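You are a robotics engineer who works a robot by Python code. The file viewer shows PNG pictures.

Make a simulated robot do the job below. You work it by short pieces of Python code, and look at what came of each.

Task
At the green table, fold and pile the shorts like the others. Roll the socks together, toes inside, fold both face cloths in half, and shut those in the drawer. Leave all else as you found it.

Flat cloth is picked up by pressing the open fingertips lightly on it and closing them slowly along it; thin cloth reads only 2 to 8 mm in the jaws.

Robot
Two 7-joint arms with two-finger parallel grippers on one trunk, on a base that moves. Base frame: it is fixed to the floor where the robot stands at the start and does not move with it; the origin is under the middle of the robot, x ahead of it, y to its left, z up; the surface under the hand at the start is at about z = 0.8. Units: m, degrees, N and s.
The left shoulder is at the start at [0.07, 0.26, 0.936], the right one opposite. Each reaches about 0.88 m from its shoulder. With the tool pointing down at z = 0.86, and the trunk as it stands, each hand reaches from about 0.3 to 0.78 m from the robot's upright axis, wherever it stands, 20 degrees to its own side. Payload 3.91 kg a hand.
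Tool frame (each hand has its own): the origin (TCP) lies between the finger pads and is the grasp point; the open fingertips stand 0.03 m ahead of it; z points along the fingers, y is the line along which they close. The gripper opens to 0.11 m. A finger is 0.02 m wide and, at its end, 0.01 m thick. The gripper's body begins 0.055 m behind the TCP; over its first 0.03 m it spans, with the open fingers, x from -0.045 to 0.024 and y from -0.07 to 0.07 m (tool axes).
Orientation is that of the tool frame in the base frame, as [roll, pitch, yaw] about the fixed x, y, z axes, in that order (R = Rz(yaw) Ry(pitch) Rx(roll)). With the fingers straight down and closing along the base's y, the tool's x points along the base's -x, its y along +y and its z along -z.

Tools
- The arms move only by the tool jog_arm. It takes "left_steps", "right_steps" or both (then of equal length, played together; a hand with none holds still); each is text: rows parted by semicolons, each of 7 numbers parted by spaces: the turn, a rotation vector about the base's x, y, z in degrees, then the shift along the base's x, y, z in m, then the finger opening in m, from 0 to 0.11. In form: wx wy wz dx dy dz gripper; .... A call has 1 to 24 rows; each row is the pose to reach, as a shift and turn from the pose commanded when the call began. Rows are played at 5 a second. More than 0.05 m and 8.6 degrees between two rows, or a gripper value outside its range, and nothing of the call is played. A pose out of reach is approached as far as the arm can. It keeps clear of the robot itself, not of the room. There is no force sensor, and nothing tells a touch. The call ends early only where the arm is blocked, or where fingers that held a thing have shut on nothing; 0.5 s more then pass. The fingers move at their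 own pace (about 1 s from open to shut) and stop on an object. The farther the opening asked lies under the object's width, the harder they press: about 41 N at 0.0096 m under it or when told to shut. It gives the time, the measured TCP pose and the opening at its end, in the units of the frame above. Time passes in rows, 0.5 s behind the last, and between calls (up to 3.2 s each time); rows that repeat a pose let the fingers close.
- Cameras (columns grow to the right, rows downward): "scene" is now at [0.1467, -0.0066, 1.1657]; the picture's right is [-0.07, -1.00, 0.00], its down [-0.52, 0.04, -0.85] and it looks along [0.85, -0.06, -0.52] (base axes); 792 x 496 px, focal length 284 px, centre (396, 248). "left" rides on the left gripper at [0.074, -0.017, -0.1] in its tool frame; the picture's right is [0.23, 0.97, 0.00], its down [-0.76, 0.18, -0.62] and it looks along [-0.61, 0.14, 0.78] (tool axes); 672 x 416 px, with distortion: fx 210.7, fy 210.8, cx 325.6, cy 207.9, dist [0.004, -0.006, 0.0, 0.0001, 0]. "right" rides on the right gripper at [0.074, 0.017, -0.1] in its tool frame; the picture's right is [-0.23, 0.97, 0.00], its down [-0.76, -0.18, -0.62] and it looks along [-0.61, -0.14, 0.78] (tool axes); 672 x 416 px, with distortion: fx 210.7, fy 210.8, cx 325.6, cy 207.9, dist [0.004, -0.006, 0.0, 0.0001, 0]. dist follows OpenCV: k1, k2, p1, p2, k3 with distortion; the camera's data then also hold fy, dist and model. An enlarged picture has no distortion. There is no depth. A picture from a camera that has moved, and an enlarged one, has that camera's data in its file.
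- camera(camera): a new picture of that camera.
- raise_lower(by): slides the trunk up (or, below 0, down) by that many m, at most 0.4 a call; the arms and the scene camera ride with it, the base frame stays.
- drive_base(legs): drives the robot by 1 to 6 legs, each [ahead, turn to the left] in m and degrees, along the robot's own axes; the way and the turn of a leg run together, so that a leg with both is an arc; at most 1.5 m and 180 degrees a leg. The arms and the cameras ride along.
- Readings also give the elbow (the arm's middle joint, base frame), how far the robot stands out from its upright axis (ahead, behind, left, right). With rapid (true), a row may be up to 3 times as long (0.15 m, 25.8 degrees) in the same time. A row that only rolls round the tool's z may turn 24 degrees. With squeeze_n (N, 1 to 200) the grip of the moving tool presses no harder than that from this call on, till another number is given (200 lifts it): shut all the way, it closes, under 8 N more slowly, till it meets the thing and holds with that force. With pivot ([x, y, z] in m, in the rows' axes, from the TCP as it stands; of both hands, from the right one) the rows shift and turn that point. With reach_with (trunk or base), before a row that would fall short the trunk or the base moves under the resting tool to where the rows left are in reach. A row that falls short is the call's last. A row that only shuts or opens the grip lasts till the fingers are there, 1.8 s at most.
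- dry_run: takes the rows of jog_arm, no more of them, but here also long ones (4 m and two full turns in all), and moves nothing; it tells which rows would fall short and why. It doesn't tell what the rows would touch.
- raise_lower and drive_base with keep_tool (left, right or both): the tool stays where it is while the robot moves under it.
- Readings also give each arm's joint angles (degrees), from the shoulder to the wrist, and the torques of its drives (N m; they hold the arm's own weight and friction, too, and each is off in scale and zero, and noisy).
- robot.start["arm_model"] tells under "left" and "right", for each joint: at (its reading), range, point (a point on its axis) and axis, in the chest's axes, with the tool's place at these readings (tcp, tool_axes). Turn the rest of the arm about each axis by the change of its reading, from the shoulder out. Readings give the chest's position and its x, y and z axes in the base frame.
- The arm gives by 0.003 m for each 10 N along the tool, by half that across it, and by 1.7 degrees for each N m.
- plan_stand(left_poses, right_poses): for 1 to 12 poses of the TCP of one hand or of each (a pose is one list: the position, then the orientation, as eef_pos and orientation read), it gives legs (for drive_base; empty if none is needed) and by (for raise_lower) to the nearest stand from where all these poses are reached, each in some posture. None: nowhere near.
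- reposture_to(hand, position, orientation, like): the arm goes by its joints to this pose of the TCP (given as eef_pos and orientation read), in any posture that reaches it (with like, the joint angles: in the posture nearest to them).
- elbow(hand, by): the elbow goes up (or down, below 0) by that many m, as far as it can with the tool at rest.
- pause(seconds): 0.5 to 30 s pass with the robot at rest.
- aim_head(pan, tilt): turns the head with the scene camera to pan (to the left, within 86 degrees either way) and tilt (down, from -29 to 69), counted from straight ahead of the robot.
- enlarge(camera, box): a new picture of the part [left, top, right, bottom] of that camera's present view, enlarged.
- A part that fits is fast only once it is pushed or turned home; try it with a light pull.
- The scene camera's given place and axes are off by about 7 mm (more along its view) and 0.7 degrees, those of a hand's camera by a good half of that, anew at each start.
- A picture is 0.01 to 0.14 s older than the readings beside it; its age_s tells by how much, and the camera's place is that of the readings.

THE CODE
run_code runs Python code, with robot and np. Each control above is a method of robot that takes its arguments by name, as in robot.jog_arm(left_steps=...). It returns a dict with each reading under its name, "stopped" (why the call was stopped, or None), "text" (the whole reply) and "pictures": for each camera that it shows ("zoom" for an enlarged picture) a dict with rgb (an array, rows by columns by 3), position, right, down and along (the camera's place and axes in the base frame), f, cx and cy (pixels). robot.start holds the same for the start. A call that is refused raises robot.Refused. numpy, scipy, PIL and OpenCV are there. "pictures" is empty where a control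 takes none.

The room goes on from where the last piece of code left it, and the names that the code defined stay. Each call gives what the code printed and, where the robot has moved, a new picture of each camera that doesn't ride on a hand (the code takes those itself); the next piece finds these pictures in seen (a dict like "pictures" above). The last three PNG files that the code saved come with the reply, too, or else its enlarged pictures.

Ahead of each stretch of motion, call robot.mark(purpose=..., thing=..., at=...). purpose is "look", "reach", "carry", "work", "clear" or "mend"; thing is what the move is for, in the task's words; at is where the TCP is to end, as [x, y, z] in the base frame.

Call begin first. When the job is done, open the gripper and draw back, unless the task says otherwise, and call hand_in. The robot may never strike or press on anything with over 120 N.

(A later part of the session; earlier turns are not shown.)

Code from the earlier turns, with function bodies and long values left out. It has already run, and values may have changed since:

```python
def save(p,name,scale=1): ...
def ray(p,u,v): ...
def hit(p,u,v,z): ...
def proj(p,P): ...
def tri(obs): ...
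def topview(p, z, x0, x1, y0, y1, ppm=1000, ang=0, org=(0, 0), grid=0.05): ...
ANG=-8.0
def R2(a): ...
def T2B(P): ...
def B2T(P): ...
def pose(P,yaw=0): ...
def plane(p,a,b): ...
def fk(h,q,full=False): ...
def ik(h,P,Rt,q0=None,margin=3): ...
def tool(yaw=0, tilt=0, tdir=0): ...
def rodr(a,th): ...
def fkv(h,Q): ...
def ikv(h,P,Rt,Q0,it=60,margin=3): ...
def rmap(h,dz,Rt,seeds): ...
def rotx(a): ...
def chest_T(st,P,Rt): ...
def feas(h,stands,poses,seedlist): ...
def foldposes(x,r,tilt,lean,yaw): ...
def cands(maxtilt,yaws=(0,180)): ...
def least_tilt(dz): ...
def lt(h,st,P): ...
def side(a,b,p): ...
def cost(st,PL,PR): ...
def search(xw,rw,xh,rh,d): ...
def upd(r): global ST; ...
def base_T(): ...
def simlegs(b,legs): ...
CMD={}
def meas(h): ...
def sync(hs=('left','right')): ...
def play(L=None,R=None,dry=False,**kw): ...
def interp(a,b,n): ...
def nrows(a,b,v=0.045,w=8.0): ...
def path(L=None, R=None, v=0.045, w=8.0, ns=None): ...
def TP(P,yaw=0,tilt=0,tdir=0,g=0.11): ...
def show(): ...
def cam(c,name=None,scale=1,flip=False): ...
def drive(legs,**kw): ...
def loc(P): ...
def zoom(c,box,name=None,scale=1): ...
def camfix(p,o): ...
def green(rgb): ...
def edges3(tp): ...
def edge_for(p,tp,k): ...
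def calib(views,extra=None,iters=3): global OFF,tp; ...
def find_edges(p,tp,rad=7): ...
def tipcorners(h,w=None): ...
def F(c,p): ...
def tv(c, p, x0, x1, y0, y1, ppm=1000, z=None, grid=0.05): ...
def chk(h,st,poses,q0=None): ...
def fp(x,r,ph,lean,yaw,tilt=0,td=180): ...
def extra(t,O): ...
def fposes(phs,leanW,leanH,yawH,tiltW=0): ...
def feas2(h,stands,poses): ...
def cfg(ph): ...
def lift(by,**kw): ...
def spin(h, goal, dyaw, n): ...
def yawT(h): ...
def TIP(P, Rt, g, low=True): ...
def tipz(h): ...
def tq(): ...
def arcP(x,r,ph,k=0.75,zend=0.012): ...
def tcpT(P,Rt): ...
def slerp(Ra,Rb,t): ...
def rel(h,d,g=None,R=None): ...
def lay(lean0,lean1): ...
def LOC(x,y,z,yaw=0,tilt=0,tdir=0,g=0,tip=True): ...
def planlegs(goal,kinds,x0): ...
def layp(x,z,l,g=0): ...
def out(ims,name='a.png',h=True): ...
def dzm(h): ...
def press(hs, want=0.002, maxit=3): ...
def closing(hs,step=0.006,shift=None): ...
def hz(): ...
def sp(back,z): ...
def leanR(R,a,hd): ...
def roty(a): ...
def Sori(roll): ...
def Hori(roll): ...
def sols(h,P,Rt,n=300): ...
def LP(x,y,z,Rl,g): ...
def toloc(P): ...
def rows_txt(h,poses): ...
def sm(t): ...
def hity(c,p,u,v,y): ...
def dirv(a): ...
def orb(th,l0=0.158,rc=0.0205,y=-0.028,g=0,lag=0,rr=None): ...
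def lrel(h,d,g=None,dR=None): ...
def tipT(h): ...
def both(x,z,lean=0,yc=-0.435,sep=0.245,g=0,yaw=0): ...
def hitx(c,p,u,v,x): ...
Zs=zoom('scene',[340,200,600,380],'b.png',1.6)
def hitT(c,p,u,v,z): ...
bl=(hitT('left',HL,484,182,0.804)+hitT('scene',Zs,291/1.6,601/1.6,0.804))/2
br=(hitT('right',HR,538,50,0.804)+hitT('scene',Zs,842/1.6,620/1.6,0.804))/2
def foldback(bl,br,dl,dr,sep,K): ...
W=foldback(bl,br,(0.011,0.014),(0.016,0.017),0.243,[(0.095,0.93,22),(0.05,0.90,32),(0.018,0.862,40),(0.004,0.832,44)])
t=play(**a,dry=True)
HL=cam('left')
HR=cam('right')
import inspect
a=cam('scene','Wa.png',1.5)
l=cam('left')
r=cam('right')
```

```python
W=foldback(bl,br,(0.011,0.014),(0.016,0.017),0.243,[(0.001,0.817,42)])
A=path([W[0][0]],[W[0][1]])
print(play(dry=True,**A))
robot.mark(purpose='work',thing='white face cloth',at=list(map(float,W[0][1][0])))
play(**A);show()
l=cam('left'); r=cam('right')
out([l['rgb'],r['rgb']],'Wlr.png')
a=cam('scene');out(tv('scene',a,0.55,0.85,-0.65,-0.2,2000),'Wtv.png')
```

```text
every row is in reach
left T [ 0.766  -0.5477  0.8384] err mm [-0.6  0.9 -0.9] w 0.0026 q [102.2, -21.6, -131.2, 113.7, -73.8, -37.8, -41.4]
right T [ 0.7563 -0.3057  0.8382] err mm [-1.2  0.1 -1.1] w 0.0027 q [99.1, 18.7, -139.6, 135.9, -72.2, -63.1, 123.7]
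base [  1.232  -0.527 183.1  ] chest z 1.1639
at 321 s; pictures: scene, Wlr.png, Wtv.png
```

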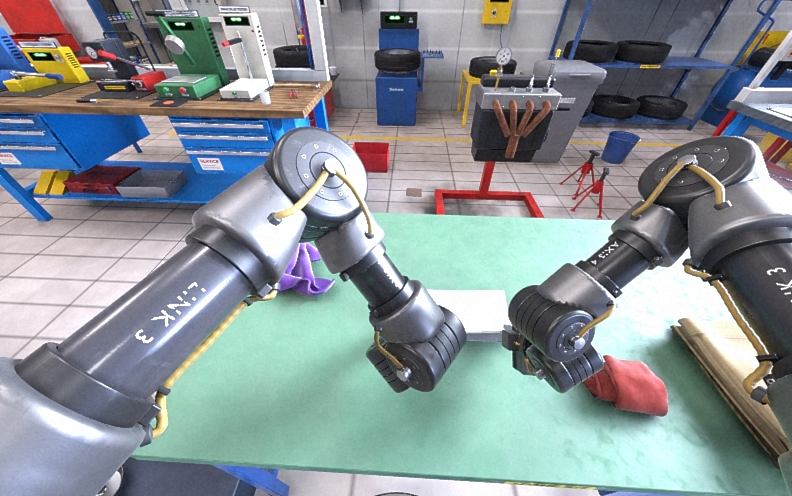

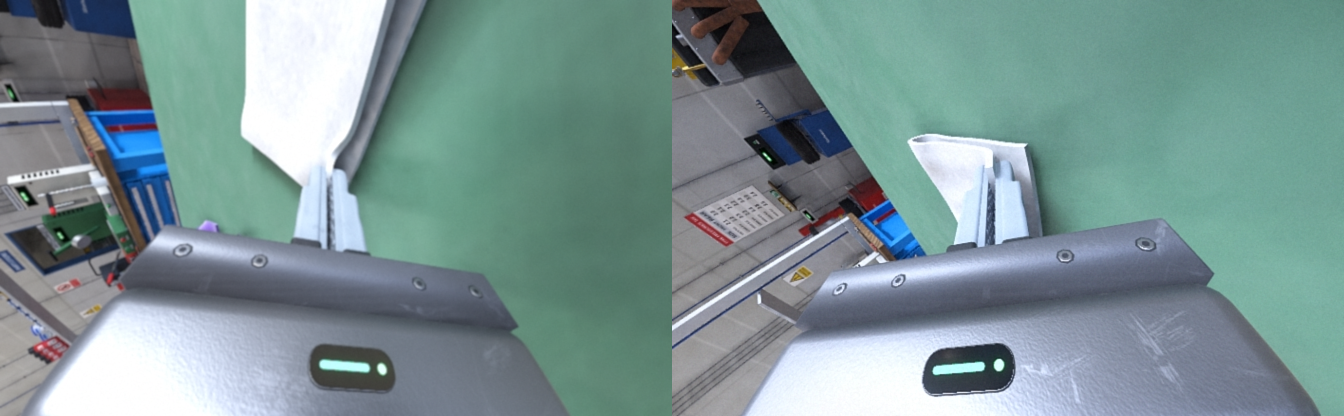

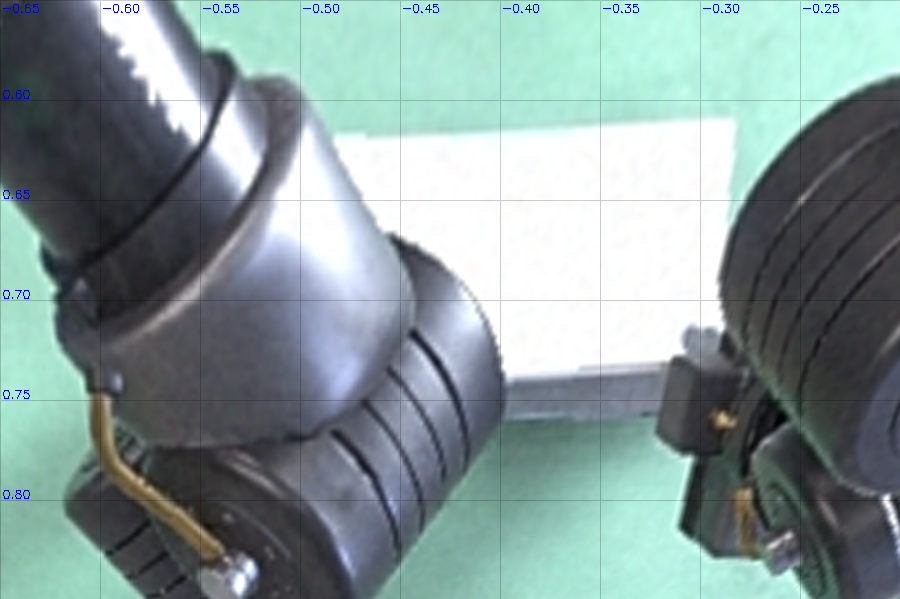

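```python
W=foldback(bl,br,(0.011,0.014),(0.016,0.017),0.243,[(-0.006,0.817,40),(-0.008,0.822,40),(-0.03,0.835,33),(-0.035,0.87,22)])
Ls=[w[0] for w in W];Rs=[w[1] for w in W]
for X in (Ls,Rs):
    for k in (1,2,3): X[k][2]=0.028
Ls.append(TP([0.77,-0.74,0.99],-90,0,180,0.038));Rs.append(TP([0.77,-0.27,0.99],-90,0,180,0.038))
A=path(Ls,Rs,ns=[1,3,2,1,0])
print(len(A['L']),play(dry=True,**A))
```

```text
13 every row is in reach
at 321 s; pictures: scene
```

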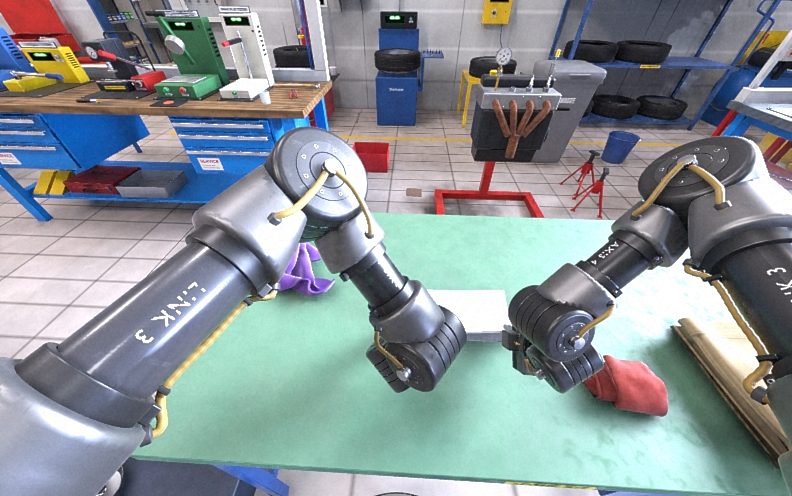

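```python
robot.mark(purpose='clear',thing='white face cloth',at=list(map(float,Rs[-1][0])))
play(**A);show()
l=cam('left'); r=cam('right')
out([l['rgb'],r['rgb']],'Wlr.png')
a=cam('scene');out(tv('scene',a,0.45,0.95,-1.0,-0.15,1500),'Wtv.png')
Lw,Rw,Sw=l,r,a
```

```text
left T [ 0.7691 -0.7392  0.989 ] err mm [-0.8  1.  -1. ] w 0.0376 q [120.8, 25.3, -117.8, 115.8, -65.4, 19.0, -95.2]
right T [ 0.769  -0.2699  0.9891] err mm [-0.9  0.2 -0.9] w 0.0388 q [126.1, 38.4, -124.8, 122.9, -66.3, 17.7, 82.8]
base [  1.232  -0.527 183.1  ] chest z 1.1632
at 325 s; pictures: scene, Wlr.png, Wtv.png
```

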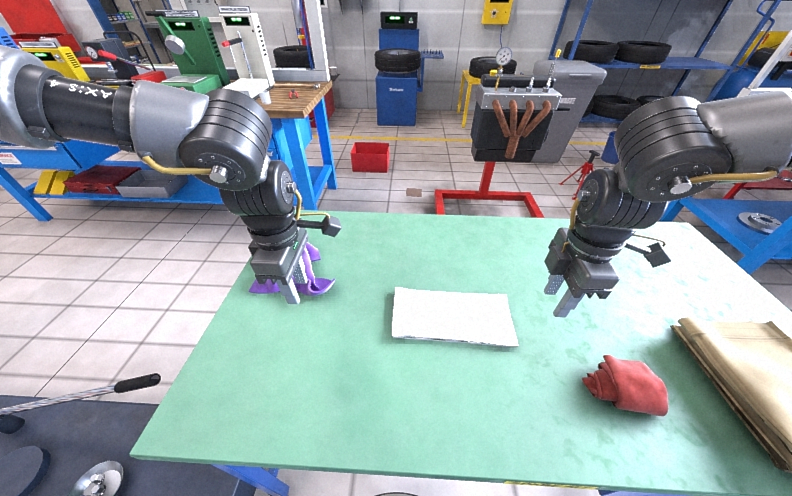

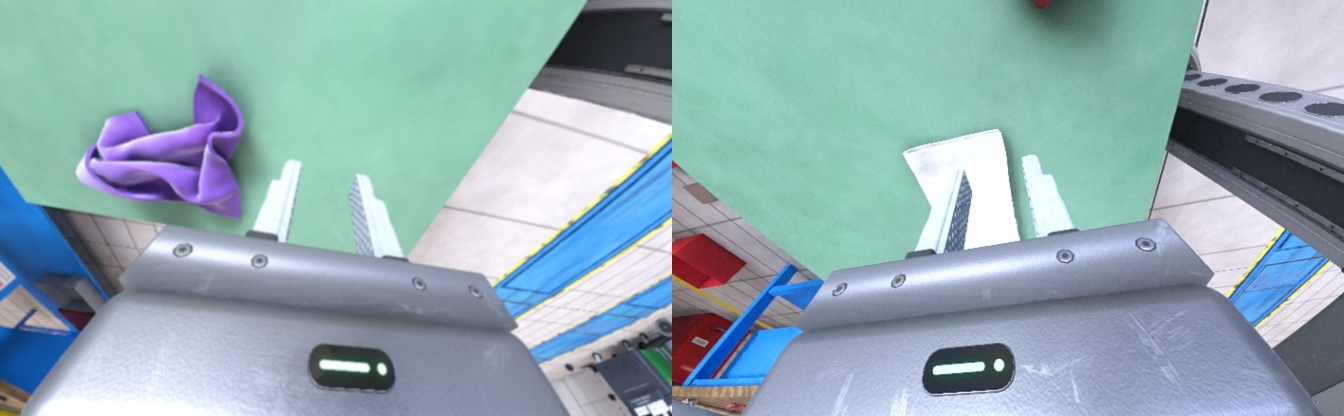

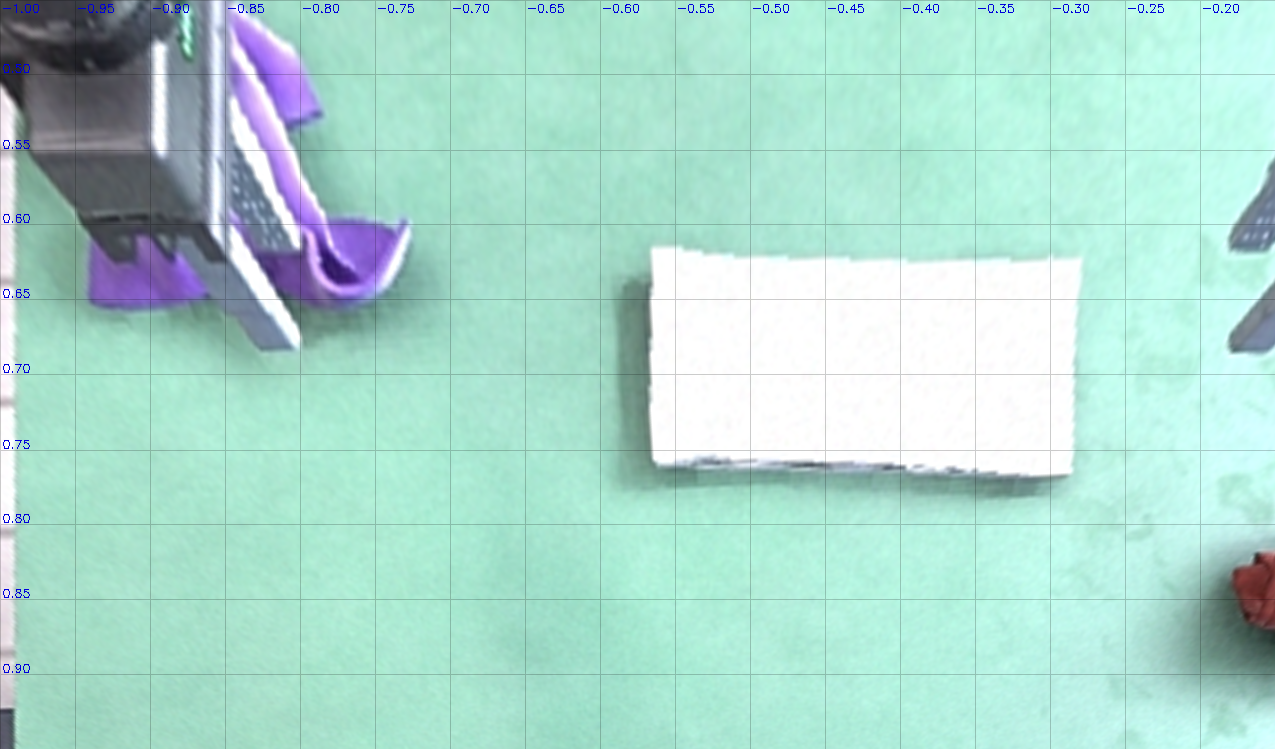

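```python
Zp1=zoom('left',[60,50,280,240],'Zp1.png',1.5)
Zp2=zoom('scene',[230,225,360,315],'Zp2.png',1.5)
Zw=zoom('scene',[375,270,535,370],'Zw.png',1.3)
print(Zp1['rgb'].shape,Zp2['rgb'].shape)
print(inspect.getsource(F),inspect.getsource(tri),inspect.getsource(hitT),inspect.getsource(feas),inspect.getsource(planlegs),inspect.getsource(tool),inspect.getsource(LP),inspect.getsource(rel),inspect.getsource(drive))
```

```text
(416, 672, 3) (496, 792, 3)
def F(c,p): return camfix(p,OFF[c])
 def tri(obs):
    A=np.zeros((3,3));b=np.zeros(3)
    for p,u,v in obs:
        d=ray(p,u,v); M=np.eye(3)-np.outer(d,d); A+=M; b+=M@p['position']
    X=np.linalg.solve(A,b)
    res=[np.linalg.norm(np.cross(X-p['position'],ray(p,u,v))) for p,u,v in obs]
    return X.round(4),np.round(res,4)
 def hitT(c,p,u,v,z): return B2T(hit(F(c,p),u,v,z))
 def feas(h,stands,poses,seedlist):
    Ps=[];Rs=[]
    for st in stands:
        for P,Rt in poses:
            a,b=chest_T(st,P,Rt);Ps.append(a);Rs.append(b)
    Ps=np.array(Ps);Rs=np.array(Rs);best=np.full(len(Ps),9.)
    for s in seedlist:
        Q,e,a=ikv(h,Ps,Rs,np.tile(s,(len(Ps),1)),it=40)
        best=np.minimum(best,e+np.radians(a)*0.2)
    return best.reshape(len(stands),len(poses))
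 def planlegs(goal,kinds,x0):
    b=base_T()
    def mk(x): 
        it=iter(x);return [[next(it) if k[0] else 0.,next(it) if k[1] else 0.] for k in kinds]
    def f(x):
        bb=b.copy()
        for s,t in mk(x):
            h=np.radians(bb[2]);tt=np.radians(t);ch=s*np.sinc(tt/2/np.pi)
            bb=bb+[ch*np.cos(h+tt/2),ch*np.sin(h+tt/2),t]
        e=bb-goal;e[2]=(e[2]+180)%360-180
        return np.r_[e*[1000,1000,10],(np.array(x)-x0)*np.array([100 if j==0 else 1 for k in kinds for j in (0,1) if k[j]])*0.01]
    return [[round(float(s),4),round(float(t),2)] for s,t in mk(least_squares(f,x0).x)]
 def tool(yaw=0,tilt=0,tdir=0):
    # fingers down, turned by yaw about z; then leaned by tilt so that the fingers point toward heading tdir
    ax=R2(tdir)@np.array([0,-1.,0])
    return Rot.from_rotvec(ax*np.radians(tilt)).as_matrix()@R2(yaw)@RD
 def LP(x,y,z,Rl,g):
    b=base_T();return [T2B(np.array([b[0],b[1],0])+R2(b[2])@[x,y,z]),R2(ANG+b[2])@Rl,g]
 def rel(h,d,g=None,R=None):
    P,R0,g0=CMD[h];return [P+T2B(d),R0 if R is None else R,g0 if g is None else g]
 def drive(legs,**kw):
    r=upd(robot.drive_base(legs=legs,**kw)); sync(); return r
at 325 s; pictures: Zp1.png, Zp2.png, Zw.png
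```

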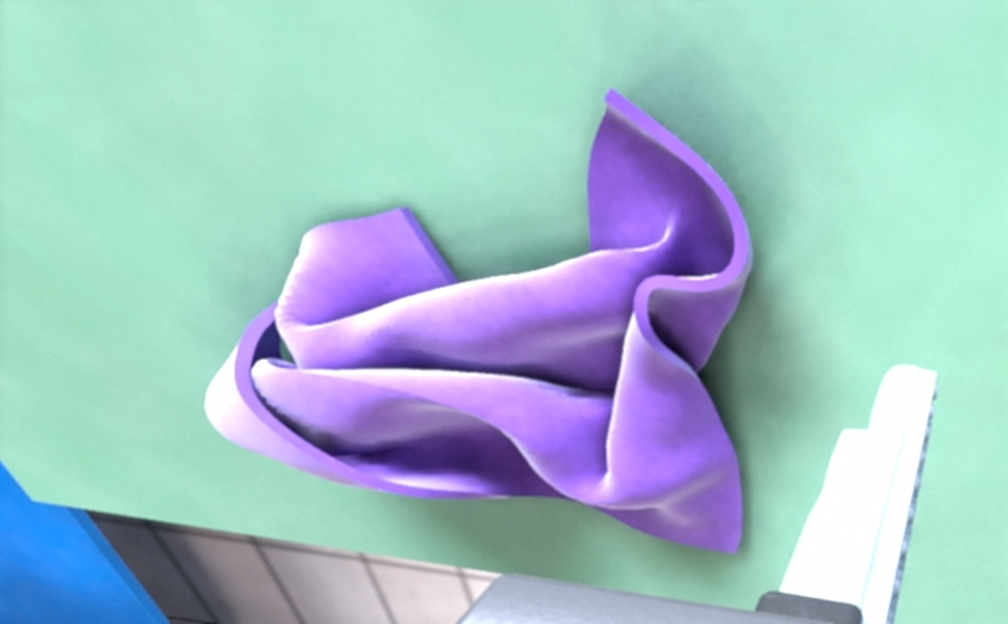

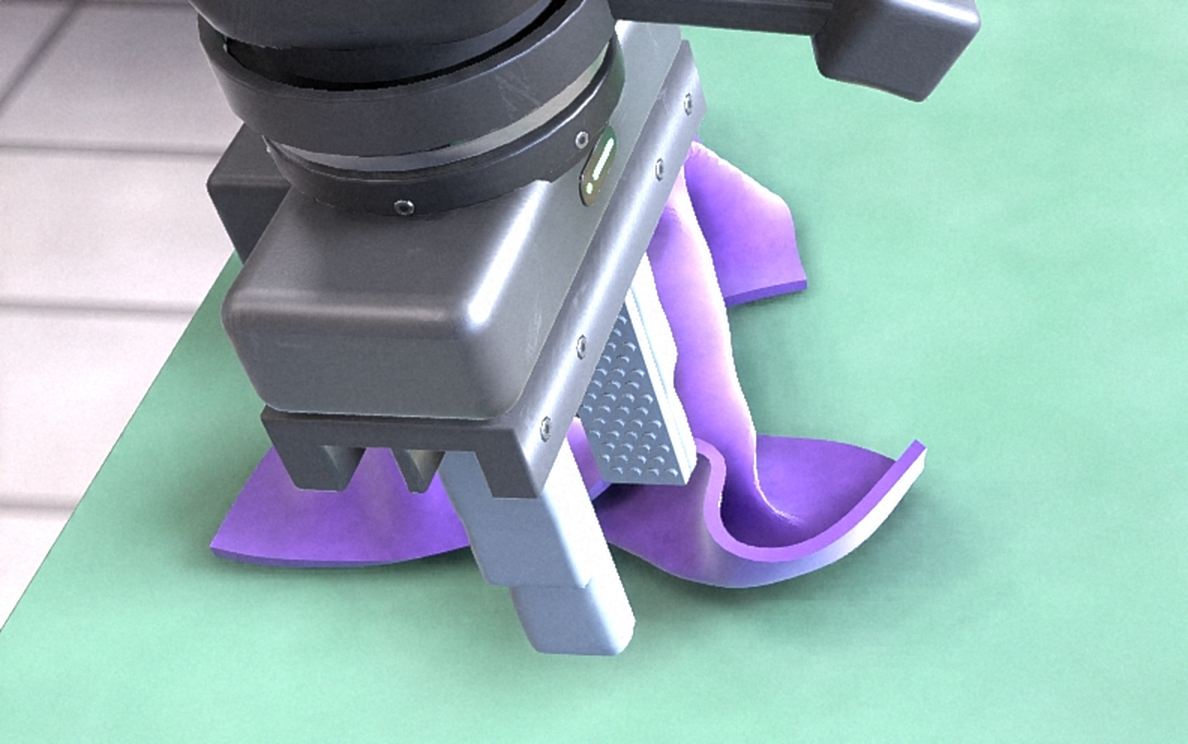

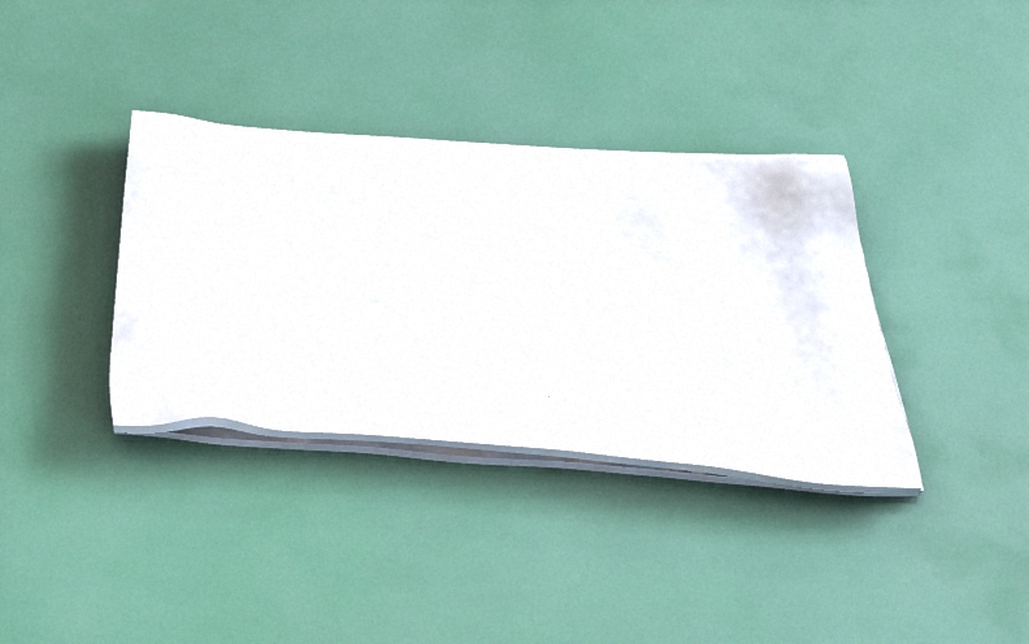

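```python
A1=F('left',Zp1);A2=F('scene',Zp2)
def t2(a,b):
    X,res=tri([(A1,a[0]/1.5,a[1]/1.5),(A2,b[0]/1.5,b[1]/1.5)]);return B2T(X).round(4),res
print('P2',t2((610,93),(921,443)));print('P1',t2((737,552),(210,548)));print('P3',t2((405,209),(806,283)))
def match(ptsA,curveB):
    cb=np.array(curveB,float);t=np.linspace(0,len(cb)-1,200);C=np.c_[np.interp(t,range(len(cb)),cb[:,0]),np.interp(t,range(len(cb)),cb[:,1])]
    for a in ptsA:
        rs=[t2(a,c) for c in C];i=int(np.argmin([r[1].sum() for r in rs]));print(a,C[i].round(),rs[i])
print('near edge');match([(650,122),(690,155),(720,190),(740,235)],[(921,443),(890,480),(850,522),(810,548),(770,555),(735,548),(712,520)])
print('side edge');match([(597,140),(589,180),(591,230)],[(915,462),(890,458),(860,447),(820,440),(760,435)])
for p in [(742,500),(735,455),(720,415),(690,545),(640,530),(600,508)]: print(p,hitT('left',Zp1,p[0]/1.5,p[1]/1.5,0.806).round(3))
print('near edge P1');match([(742,500),(735,455),(720,415)],[(210,548),(260,558),(330,562),(400,558),(468,542)])
print('side edge P1');match([(690,545),(640,530),(600,508)],[(210,548),(230,510),(255,470),(272,448)])
out(tv('left',Zp1,0.42,0.72,-1.0,-0.66,2500,z=0.81,grid=0.02),'Ptv.png')
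```

```text
P2 (array([ 0.6376, -0.7151,  0.8488]), array([0.0011, 0.0011]))
P1 (array([ 0.6584, -0.9348,  0.8094]), array([0.0004, 0.0004]))
P3 (array([ 0.5502, -0.7752,  0.8264]), array([0.0007, 0.0007]))
near edge
(650, 122) [888. 482.] (array([ 0.6445, -0.7239,  0.8386]), array([0., 0.]))
(690, 155) [855. 517.] (array([ 0.6551, -0.7318,  0.8349]), array([0., 0.]))
(720, 190) [818. 543.] (array([ 0.6637, -0.7414,  0.8326]), array([0., 0.]))
(740, 235) [766. 554.] (array([ 0.6713, -0.7541,  0.8358]), array([0., 0.]))
side edge
(597, 140) [870. 451.] (array([ 0.6198, -0.7374,  0.8237]), array([0., 0.]))
(589, 180) [828. 441.] (array([ 0.6128, -0.7529,  0.819 ]), array([0., 0.]))
(591, 230) [773. 436.] (array([ 0.61  , -0.7717,  0.8173]), array([0.0001, 0.0001]))
(742, 500) [ 0.661 -0.9    0.806]
(735, 455) [ 0.658 -0.872  0.806]
(720, 415) [ 0.651 -0.851  0.806]
(690, 545) [ 0.633 -0.938  0.806]
(640, 530) [ 0.607 -0.933  0.806]
(600, 508) [ 0.588 -0.923  0.806]
near edge P1
(742, 500) [328. 562.] (array([ 0.6622, -0.8963,  0.8106]), array([0., 0.]))
(735, 455) [426. 552.] (array([ 0.6613, -0.8647,  0.8165]), array([0., 0.]))
(720, 415) [468. 542.] (array([ 0.6491, -0.8566,  0.8037]), array([0.0035, 0.0035]))
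side edge P1
(690, 545) [243. 488.] (array([ 0.6338, -0.9355,  0.8087]), array([0., 0.]))
(640, 530) [271. 449.] (array([ 0.5987, -0.9491,  0.788 ]), array([0.0011, 0.0011]))
(600, 508) [272. 448.] (array([ 0.5423, -0.9956,  0.7228]), array([0.0026, 0.0026]))
at 325 s; pictures: Ptv.png
```

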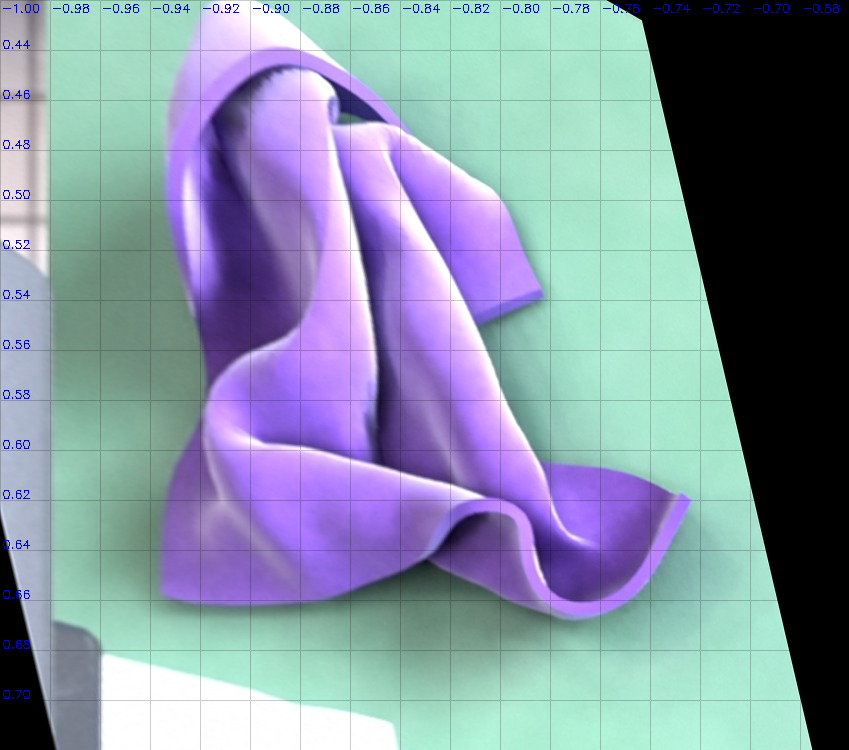

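```python
print([j['range'] for j in robot.start['arm_model']['right']['joints']] if 'joints' in robot.start['arm_model']['right'] else robot.start['arm_model']['right'].keys())
P1=hitT('left',Zp1,737/1.5,552/1.5,0.806);P2=hitT('left',Zp1,610/1.5,93/1.5,0.84);print(P1,P2)
RL=tool(-90,4,180)
for yaw,tilt,td in [(-13,33,205),(-20,33,205),(-30,35,210),(-13,40,215),(167,33,205)]:
    RR=tool(yaw,tilt,td);tp=P2+RR[:,2]*0.024
    Lp=[TIP([0.652,-0.92,0.87],RL,0.038),TIP([0.652,-0.92,0.7995],RL,0.038)]
    Rp=[TIP(tp-RR[:,2]*0.07,RR,0.04,False),TIP(tp,RR,0.04,False)]
    A=path(Lp,Rp);print(yaw,tilt,td,tp.round(3),len(A['L']),play(dry=True,**A)[:600])
```

```text
dict_keys(['at', 'range', 'point', 'axis', 'slides', 'tcp', 'tool_axes'])
[ 0.65756118 -0.93743934  0.806     ] [ 0.63372564 -0.71812122  0.84      ]
-13 33 205 [ 0.622 -0.724  0.82 ] 13 every row is in reach
-20 33 205 [ 0.622 -0.724  0.82 ] 13 every row is in reach
-30 35 210 [ 0.622 -0.725  0.82 ] 12 every row is in reach
-13 40 215 [ 0.621 -0.727  0.822] 13 every row is in reach
167 33 205 [ 0.622 -0.724  0.82 ] 16 right hand would fall short: row 13, 14 (row 13: joint 5, 7 at its end (1 is at the shoulder); short by 0.032 m and 8.0 degrees; another posture of the arm reaches the last pose; with reach_with the robot looks for a place from which the rows are in reach)
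at 325 s; pictures: scene
```

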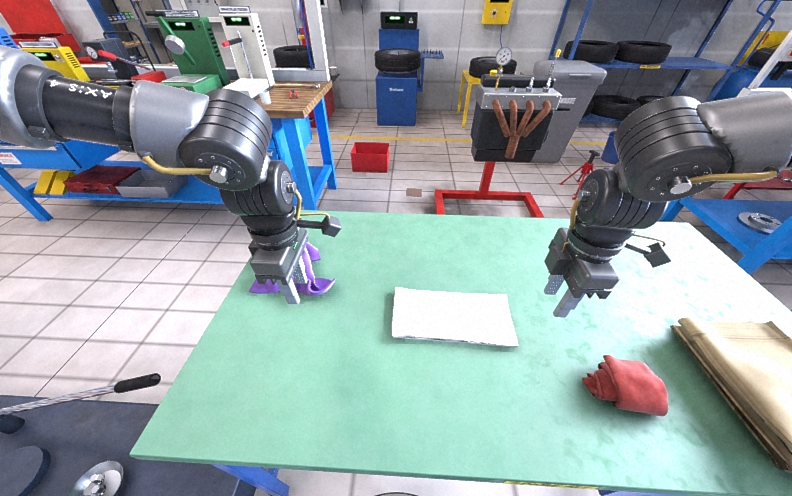

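```python
RR=tool(-15,35,210);tp=P2+RR[:,2]*0.022+np.array([0.008,-0.004,0])
Lp=[TIP([0.652,-0.92,0.865],RL,0.038)];Rp=[TIP(tp-RR[:,2]*0.07,RR,0.04,False)]
A=path(Lp,Rp)
robot.mark(purpose='reach',thing='purple face cloth',at=list(map(float,Rp[-1][0])))
play(**A);show()
Lq=cam('left'); Rq=cam('right')
out([Lq['rgb'],Rq['rgb']],'Wlr.png')
ZL=zoom('left',[220,60,460,260],'ZL.png',1.5);ZR=zoom('right',[220,60,460,260],'ZR.png',1.5)
```

```text
left T [ 0.6545 -0.919   0.8959] err mm [ 0.5  1.  -1. ] w 0.0376 q [107.1, 36.2, -125.9, 83.3, -63.0, 13.9, -136.2]
right T [ 0.6805 -0.6994  0.9027] err mm [ 0.   0.3 -1.2] w 0.0388 q [103.4, -15.6, -117.5, 83.5, -50.4, -17.5, 28.0]
base [  1.232  -0.527 183.1  ] chest z 1.1643
at 328 s; pictures: scene, Wlr.png, ZL.png, ZR.png
```

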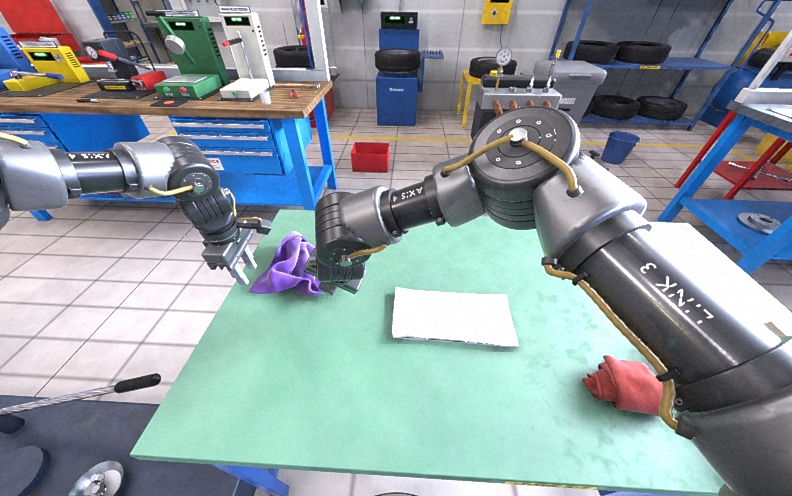

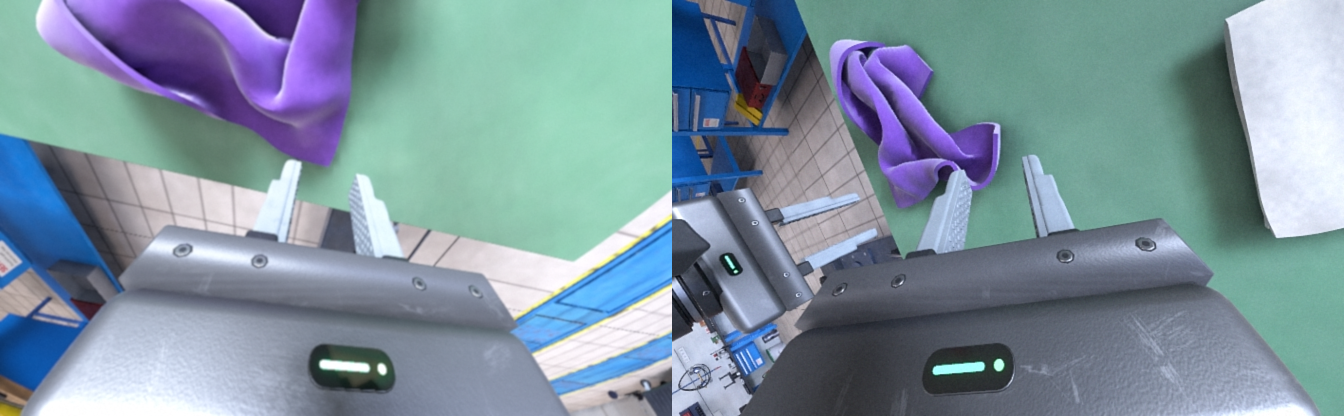

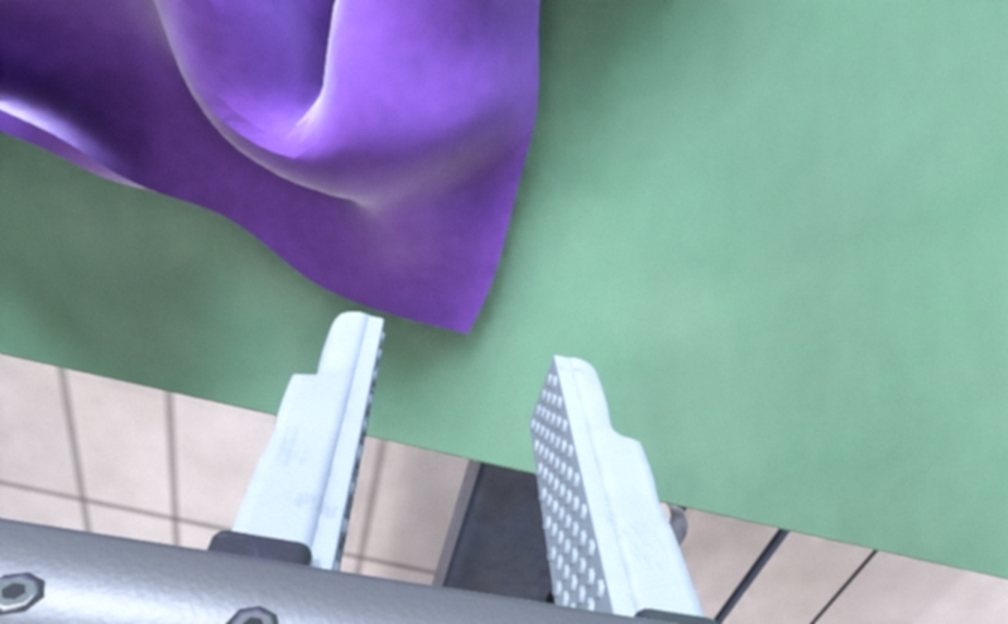

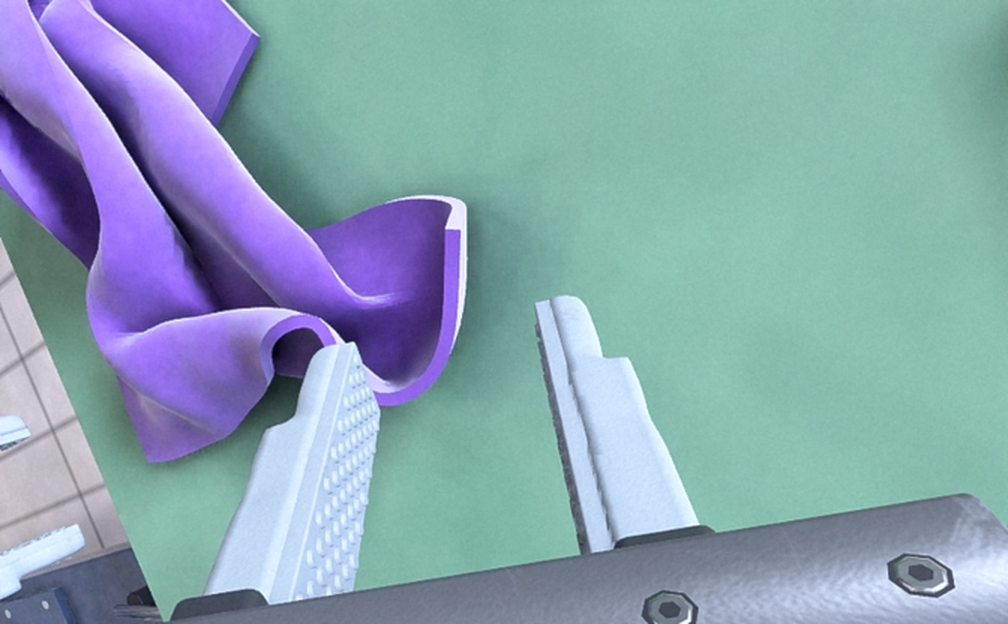

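```python
B1=F('left',ZL);B2=F('right',ZR)
def tn(*obs):
    X,res=tri([(p,a[0]/1.5,a[1]/1.5) for p,a in obs]);return B2T(X).round(4),res
print('P1',tn((A1,(737,552)),(A2,(210,548)),(B1,(469,333)),(B2,(148,462))))
print('P2',tn((A1,(610,93)),(A2,(921,443)),(B2,(453,229))),tn((A1,(610,93)),(B2,(453,229))),tn((A2,(921,443)),(B2,(453,229))))
def match2(PA,ptsA,PB,curveB):
    cb=np.array(curveB,float);t=np.linspace(0,len(cb)-1,200);C=np.c_[np.interp(t,range(len(cb)),cb[:,0]),np.interp(t,range(len(cb)),cb[:,1])];o=[]
    for a in ptsA:
        rs=[tn((PA,a),(PB,c)) for c in C];i=int(np.argmin([r[1].sum() for r in rs]));print(a,C[i].round(),rs[i]);o.append(rs[i][0])
    return np.array(o)
print('near');NE=match2(A1,[(650,122),(690,155),(720,190),(740,235)],B2,[(453,229),(451,280),(446,330),(435,370),(415,393),(392,399)])
print('side');SE=match2(A2,[(900,460),(870,450),(830,441)],B2,[(453,229),(455,207),(440,198),(410,198),(370,209),(320,228)])
print('tool in T',(R2(-ANG)@CMD['right'][1]).round(3),tipT('right'))
```

```text
P1 (array([ 0.6544, -0.9392,  0.8034]), array([0.0025, 0.0007, 0.0014, 0.0032]))
P2 (array([ 0.63  , -0.7177,  0.838 ]), array([0.0027, 0.0016, 0.0013])) (array([ 0.6271, -0.7214,  0.8277]), array([0.0009, 0.0009])) (array([ 0.6291, -0.7169,  0.8389]), array([0.0003, 0.0003]))
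near
(650, 122) [449. 298.] (array([ 0.6463, -0.7229,  0.8427]), array([0., 0.]))
(690, 155) [436. 368.] (array([ 0.6637, -0.7258,  0.8574]), array([0., 0.]))
(720, 190) [436. 365.] (array([ 0.6615, -0.7434,  0.8271]), array([0.0004, 0.0004]))
(740, 235) [448. 305.] (array([ 0.6273, -0.8037,  0.697 ]), array([0., 0.]))
side
(900, 460) [440. 198.] (array([ 0.6111, -0.7319,  0.8095]), array([0.0001, 0.0001]))
(870, 450) [410. 198.] (array([ 0.6056, -0.7432,  0.8073]), array([0., 0.]))
(830, 441) [376. 207.] (array([ 0.6025, -0.757 ,  0.8073]), array([0., 0.]))
tool in T [[-0.855  0.148 -0.497]
 [ 0.323  0.902 -0.287]
 [ 0.406 -0.406 -0.819]] [ 0.66556876 -0.70835538  0.8793193 ]
at 328 s; pictures: none, as the robot has not moved
```

```python
P2=np.array([0.629,-0.717,0.838])
tp=P2+RR[:,2]*0.017-RR[:,0]*0.015;print(tp)
Lp=[TIP([0.651,-0.923,0.815],RL,0.038),TIP([0.651,-0.923,0.7995],RL,0.038)]
Rp=[TIP(tp-RR[:,2]*0.02,RR,0.034,False),TIP(tp,RR,0.034,False)]
A=path(Lp,Rp,v=[0.03,0.011])
robot.mark(purpose='reach',thing='purple face cloth',at=list(map(float,Rp[-1][0])))
play(**A);show()
ZL=zoom('left',[220,60,460,260],'ZL.png',1.2);ZR=zoom('right',[220,60,460,260],'ZR.png',1.2)
```

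```text
[ 0.63338325 -0.72671678  0.81799072]
left T [ 0.6531 -0.9216  0.832 ] err mm [0.2 1.4 0.6] w 0.0374 q [100.1, 35.5, -126.8, 80.1, -57.6, 10.4, -137.3]
right T [ 0.6483 -0.718   0.8421] err mm [ 0.1  0.1 -0.5] w 0.0328 q [91.9, -17.6, -116.7, 67.7, -47.9, -18.9, 14.3]
base [  1.232  -0.527 183.1  ] chest z 1.1617
at 329 s; pictures: scene, ZL.png, ZR.png
```

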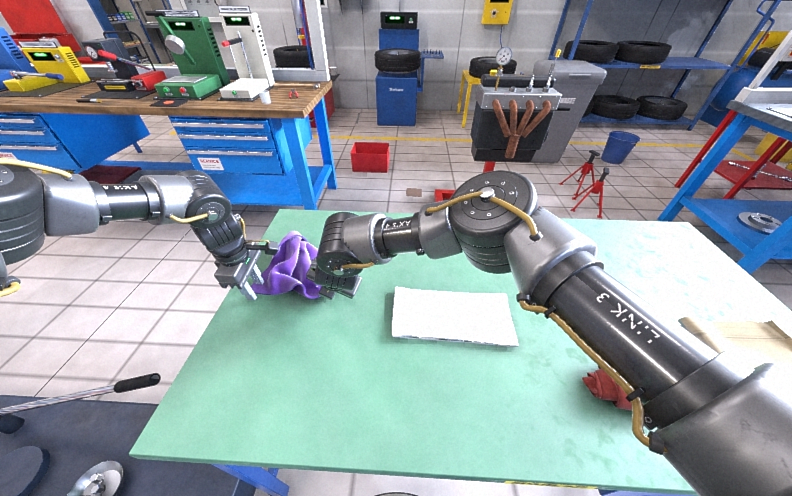

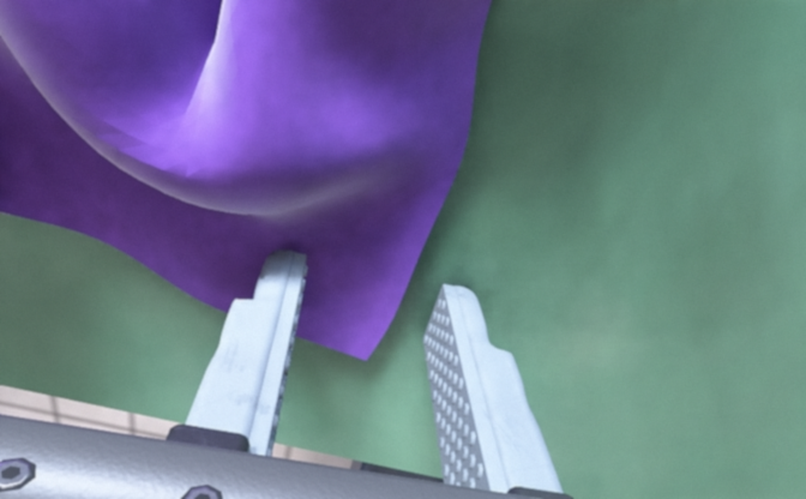

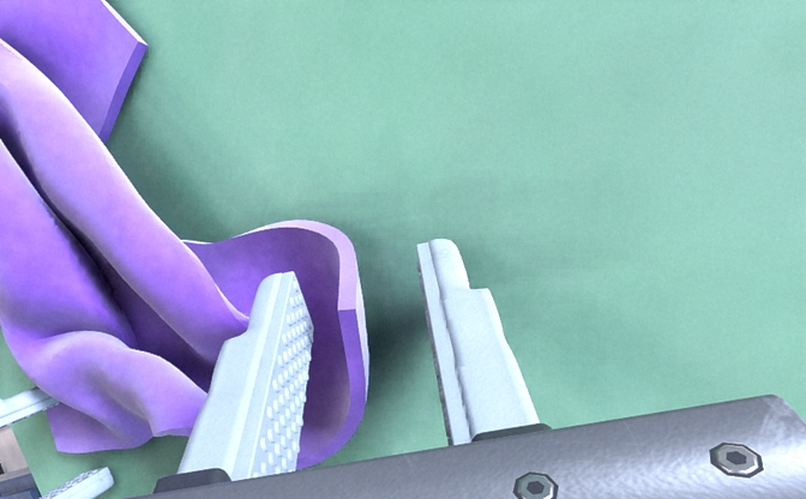

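```python
robot.mark(purpose='work',thing='purple face cloth',at=list(map(float,CMD['left'][0])))
closing(['left','right'],step=0.005,shift={'left':[-0.011,0,0],'right':[0,0,0]});show()
ZL=zoom('left',[220,60,460,260],'ZL.png',1.2);ZR=zoom('right',[220,60,460,260],'ZR.png',1.2)
```

```text
left T [ 0.6426 -0.9216  0.8338] err mm [0.7 1.3 2.4] w 0.0031 q [99.8, 34.1, -126.8, 77.1, -57.6, 11.8, -138.0]
right T [ 0.6481 -0.7181  0.8414] err mm [-0.1  0.  -1.2] w 0.0029 q [91.7, -17.6, -116.8, 67.6, -47.7, -19.0, 14.1]
base [  1.232  -0.527 183.1  ] chest z 1.1617
at 332 s; pictures: scene, ZL.png, ZR.png
```

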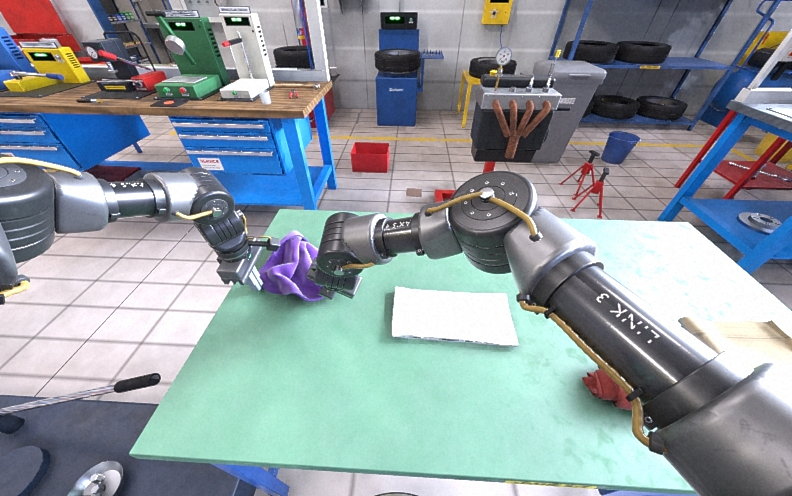

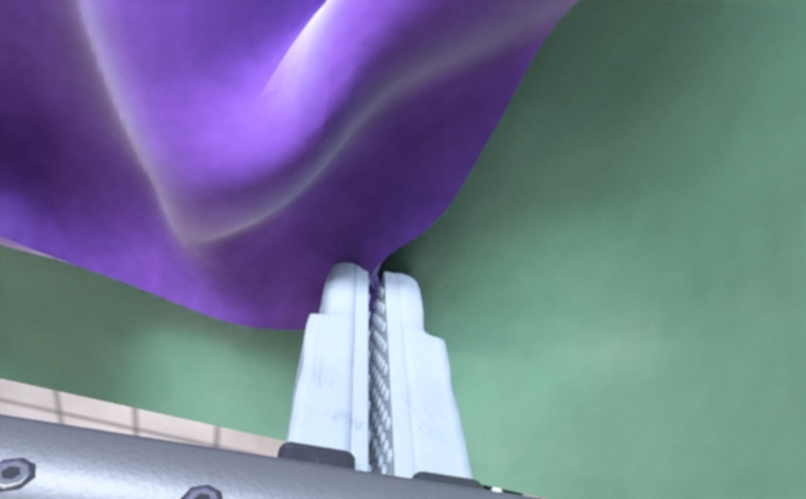

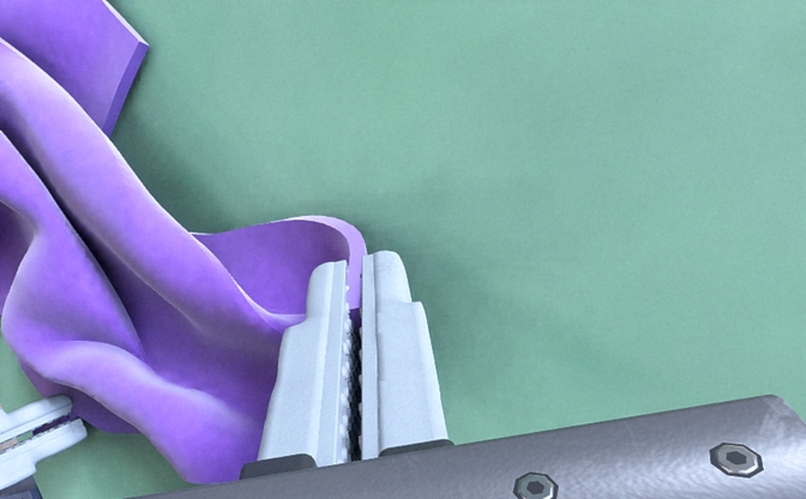

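```python
Lp=[TIP([0.645,-0.921,0.85],RL,0,False),TIP([0.675,-0.895,0.97],tool(-90),0,False),TIP([0.72,-0.83,1.08],tool(-90),0,False),TIP([0.78,-0.70,1.115],tool(-90),0,False)]
Rp=[TIP([0.638,-0.722,0.86],tool(-25,30,210),0,False),TIP([0.67,-0.68,0.975],tool(-55,18,215),0,False),TIP([0.72,-0.605,1.08],tool(-80,6,220),0,False),TIP([0.78,-0.47,1.115],tool(-90),0,False)]
A=path(Lp,Rp,v=[0.025,0.035,0.04,0.04]);t=play(dry=True,**A);print(len(A['L']),t)
if 'fall short:' not in t:
    robot.mark(purpose='carry',thing='purple face cloth',at=list(map(float,Rp[-1][0])))
    play(**A);show()
    Lq=cam('left'); Rq=cam('right');out([Lq['rgb'],Rq['rgb']],'Wlr.png')
    Zs=zoom('scene',[200,60,560,400],'Zs.png',1.3)
```

```text
15 every row is in reach
left T [ 0.7799 -0.6983  1.144 ] err mm [ 0.1  1.7 -1. ] w 0.0031 q [138.3, 19.1, -113.0, 107.6, -70.9, 41.4, -96.7]
right T [ 0.7789 -0.4705  1.143 ] err mm [-1.2 -0.3 -2. ] w 0.0027 q [137.7, 11.1, -110.0, 105.0, -67.7, 42.5, 97.3]
base [  1.232  -0.527 183.1  ] chest z 1.1633
at 336 s; pictures: scene, Wlr.png, Zs.png
```

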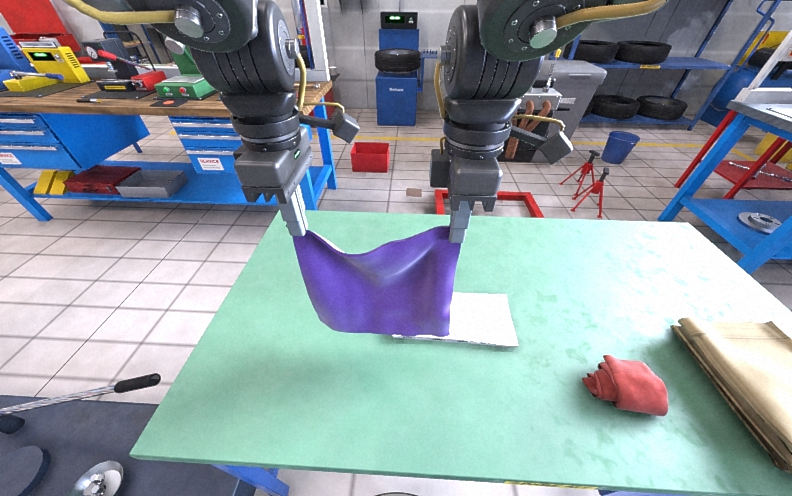

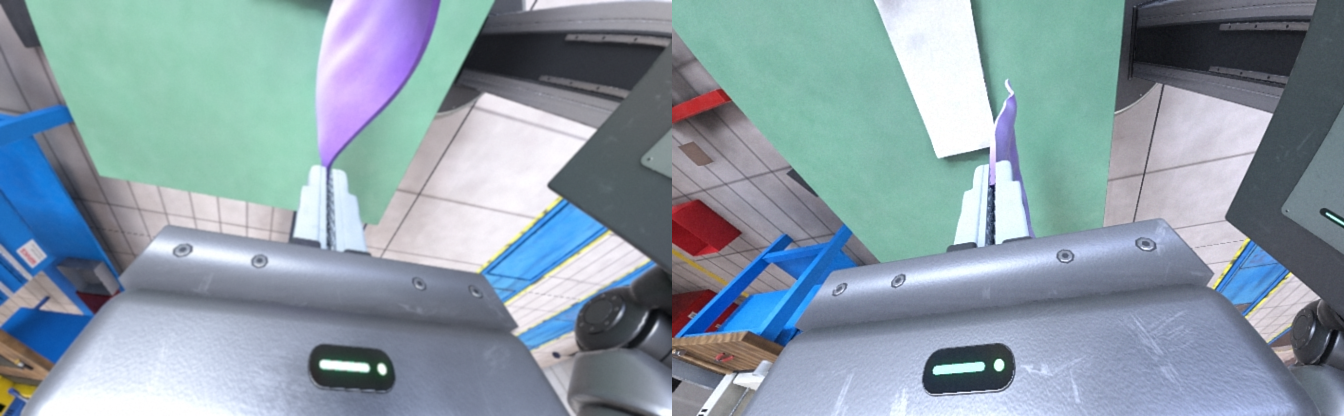

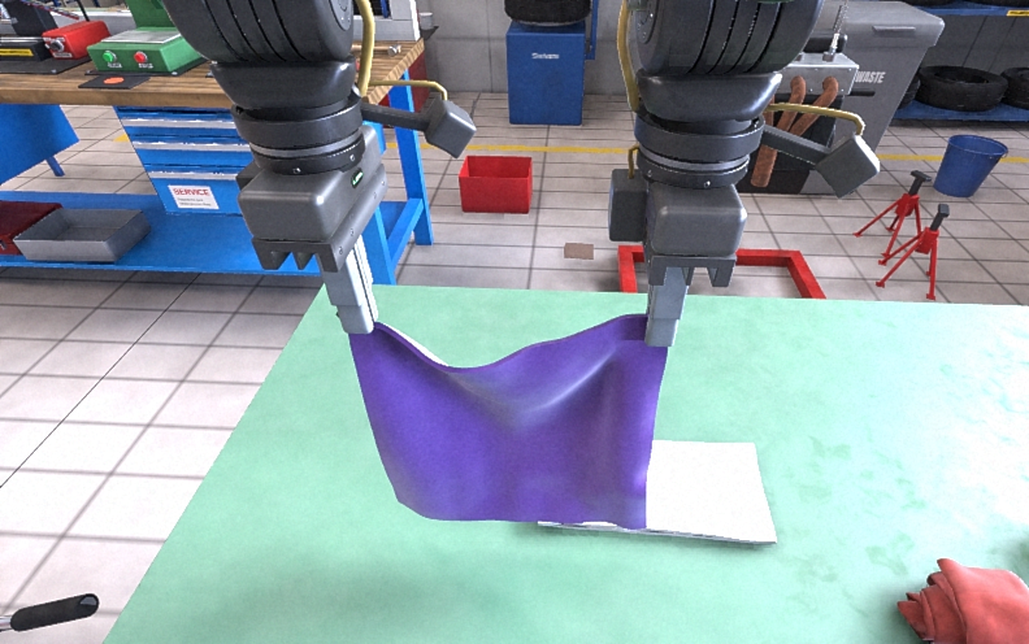

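```python
Zs2=zoom('scene',[280,210,480,345],'Zs2.png',1.5)
ZL=zoom('left',[270,110,390,230],'ZL.png',1.0);ZR=zoom('right',[260,60,400,230],'ZR.png',1.0)
```

```text
at 339 s; pictures: Zs2.png, ZL.png, ZR.png
```

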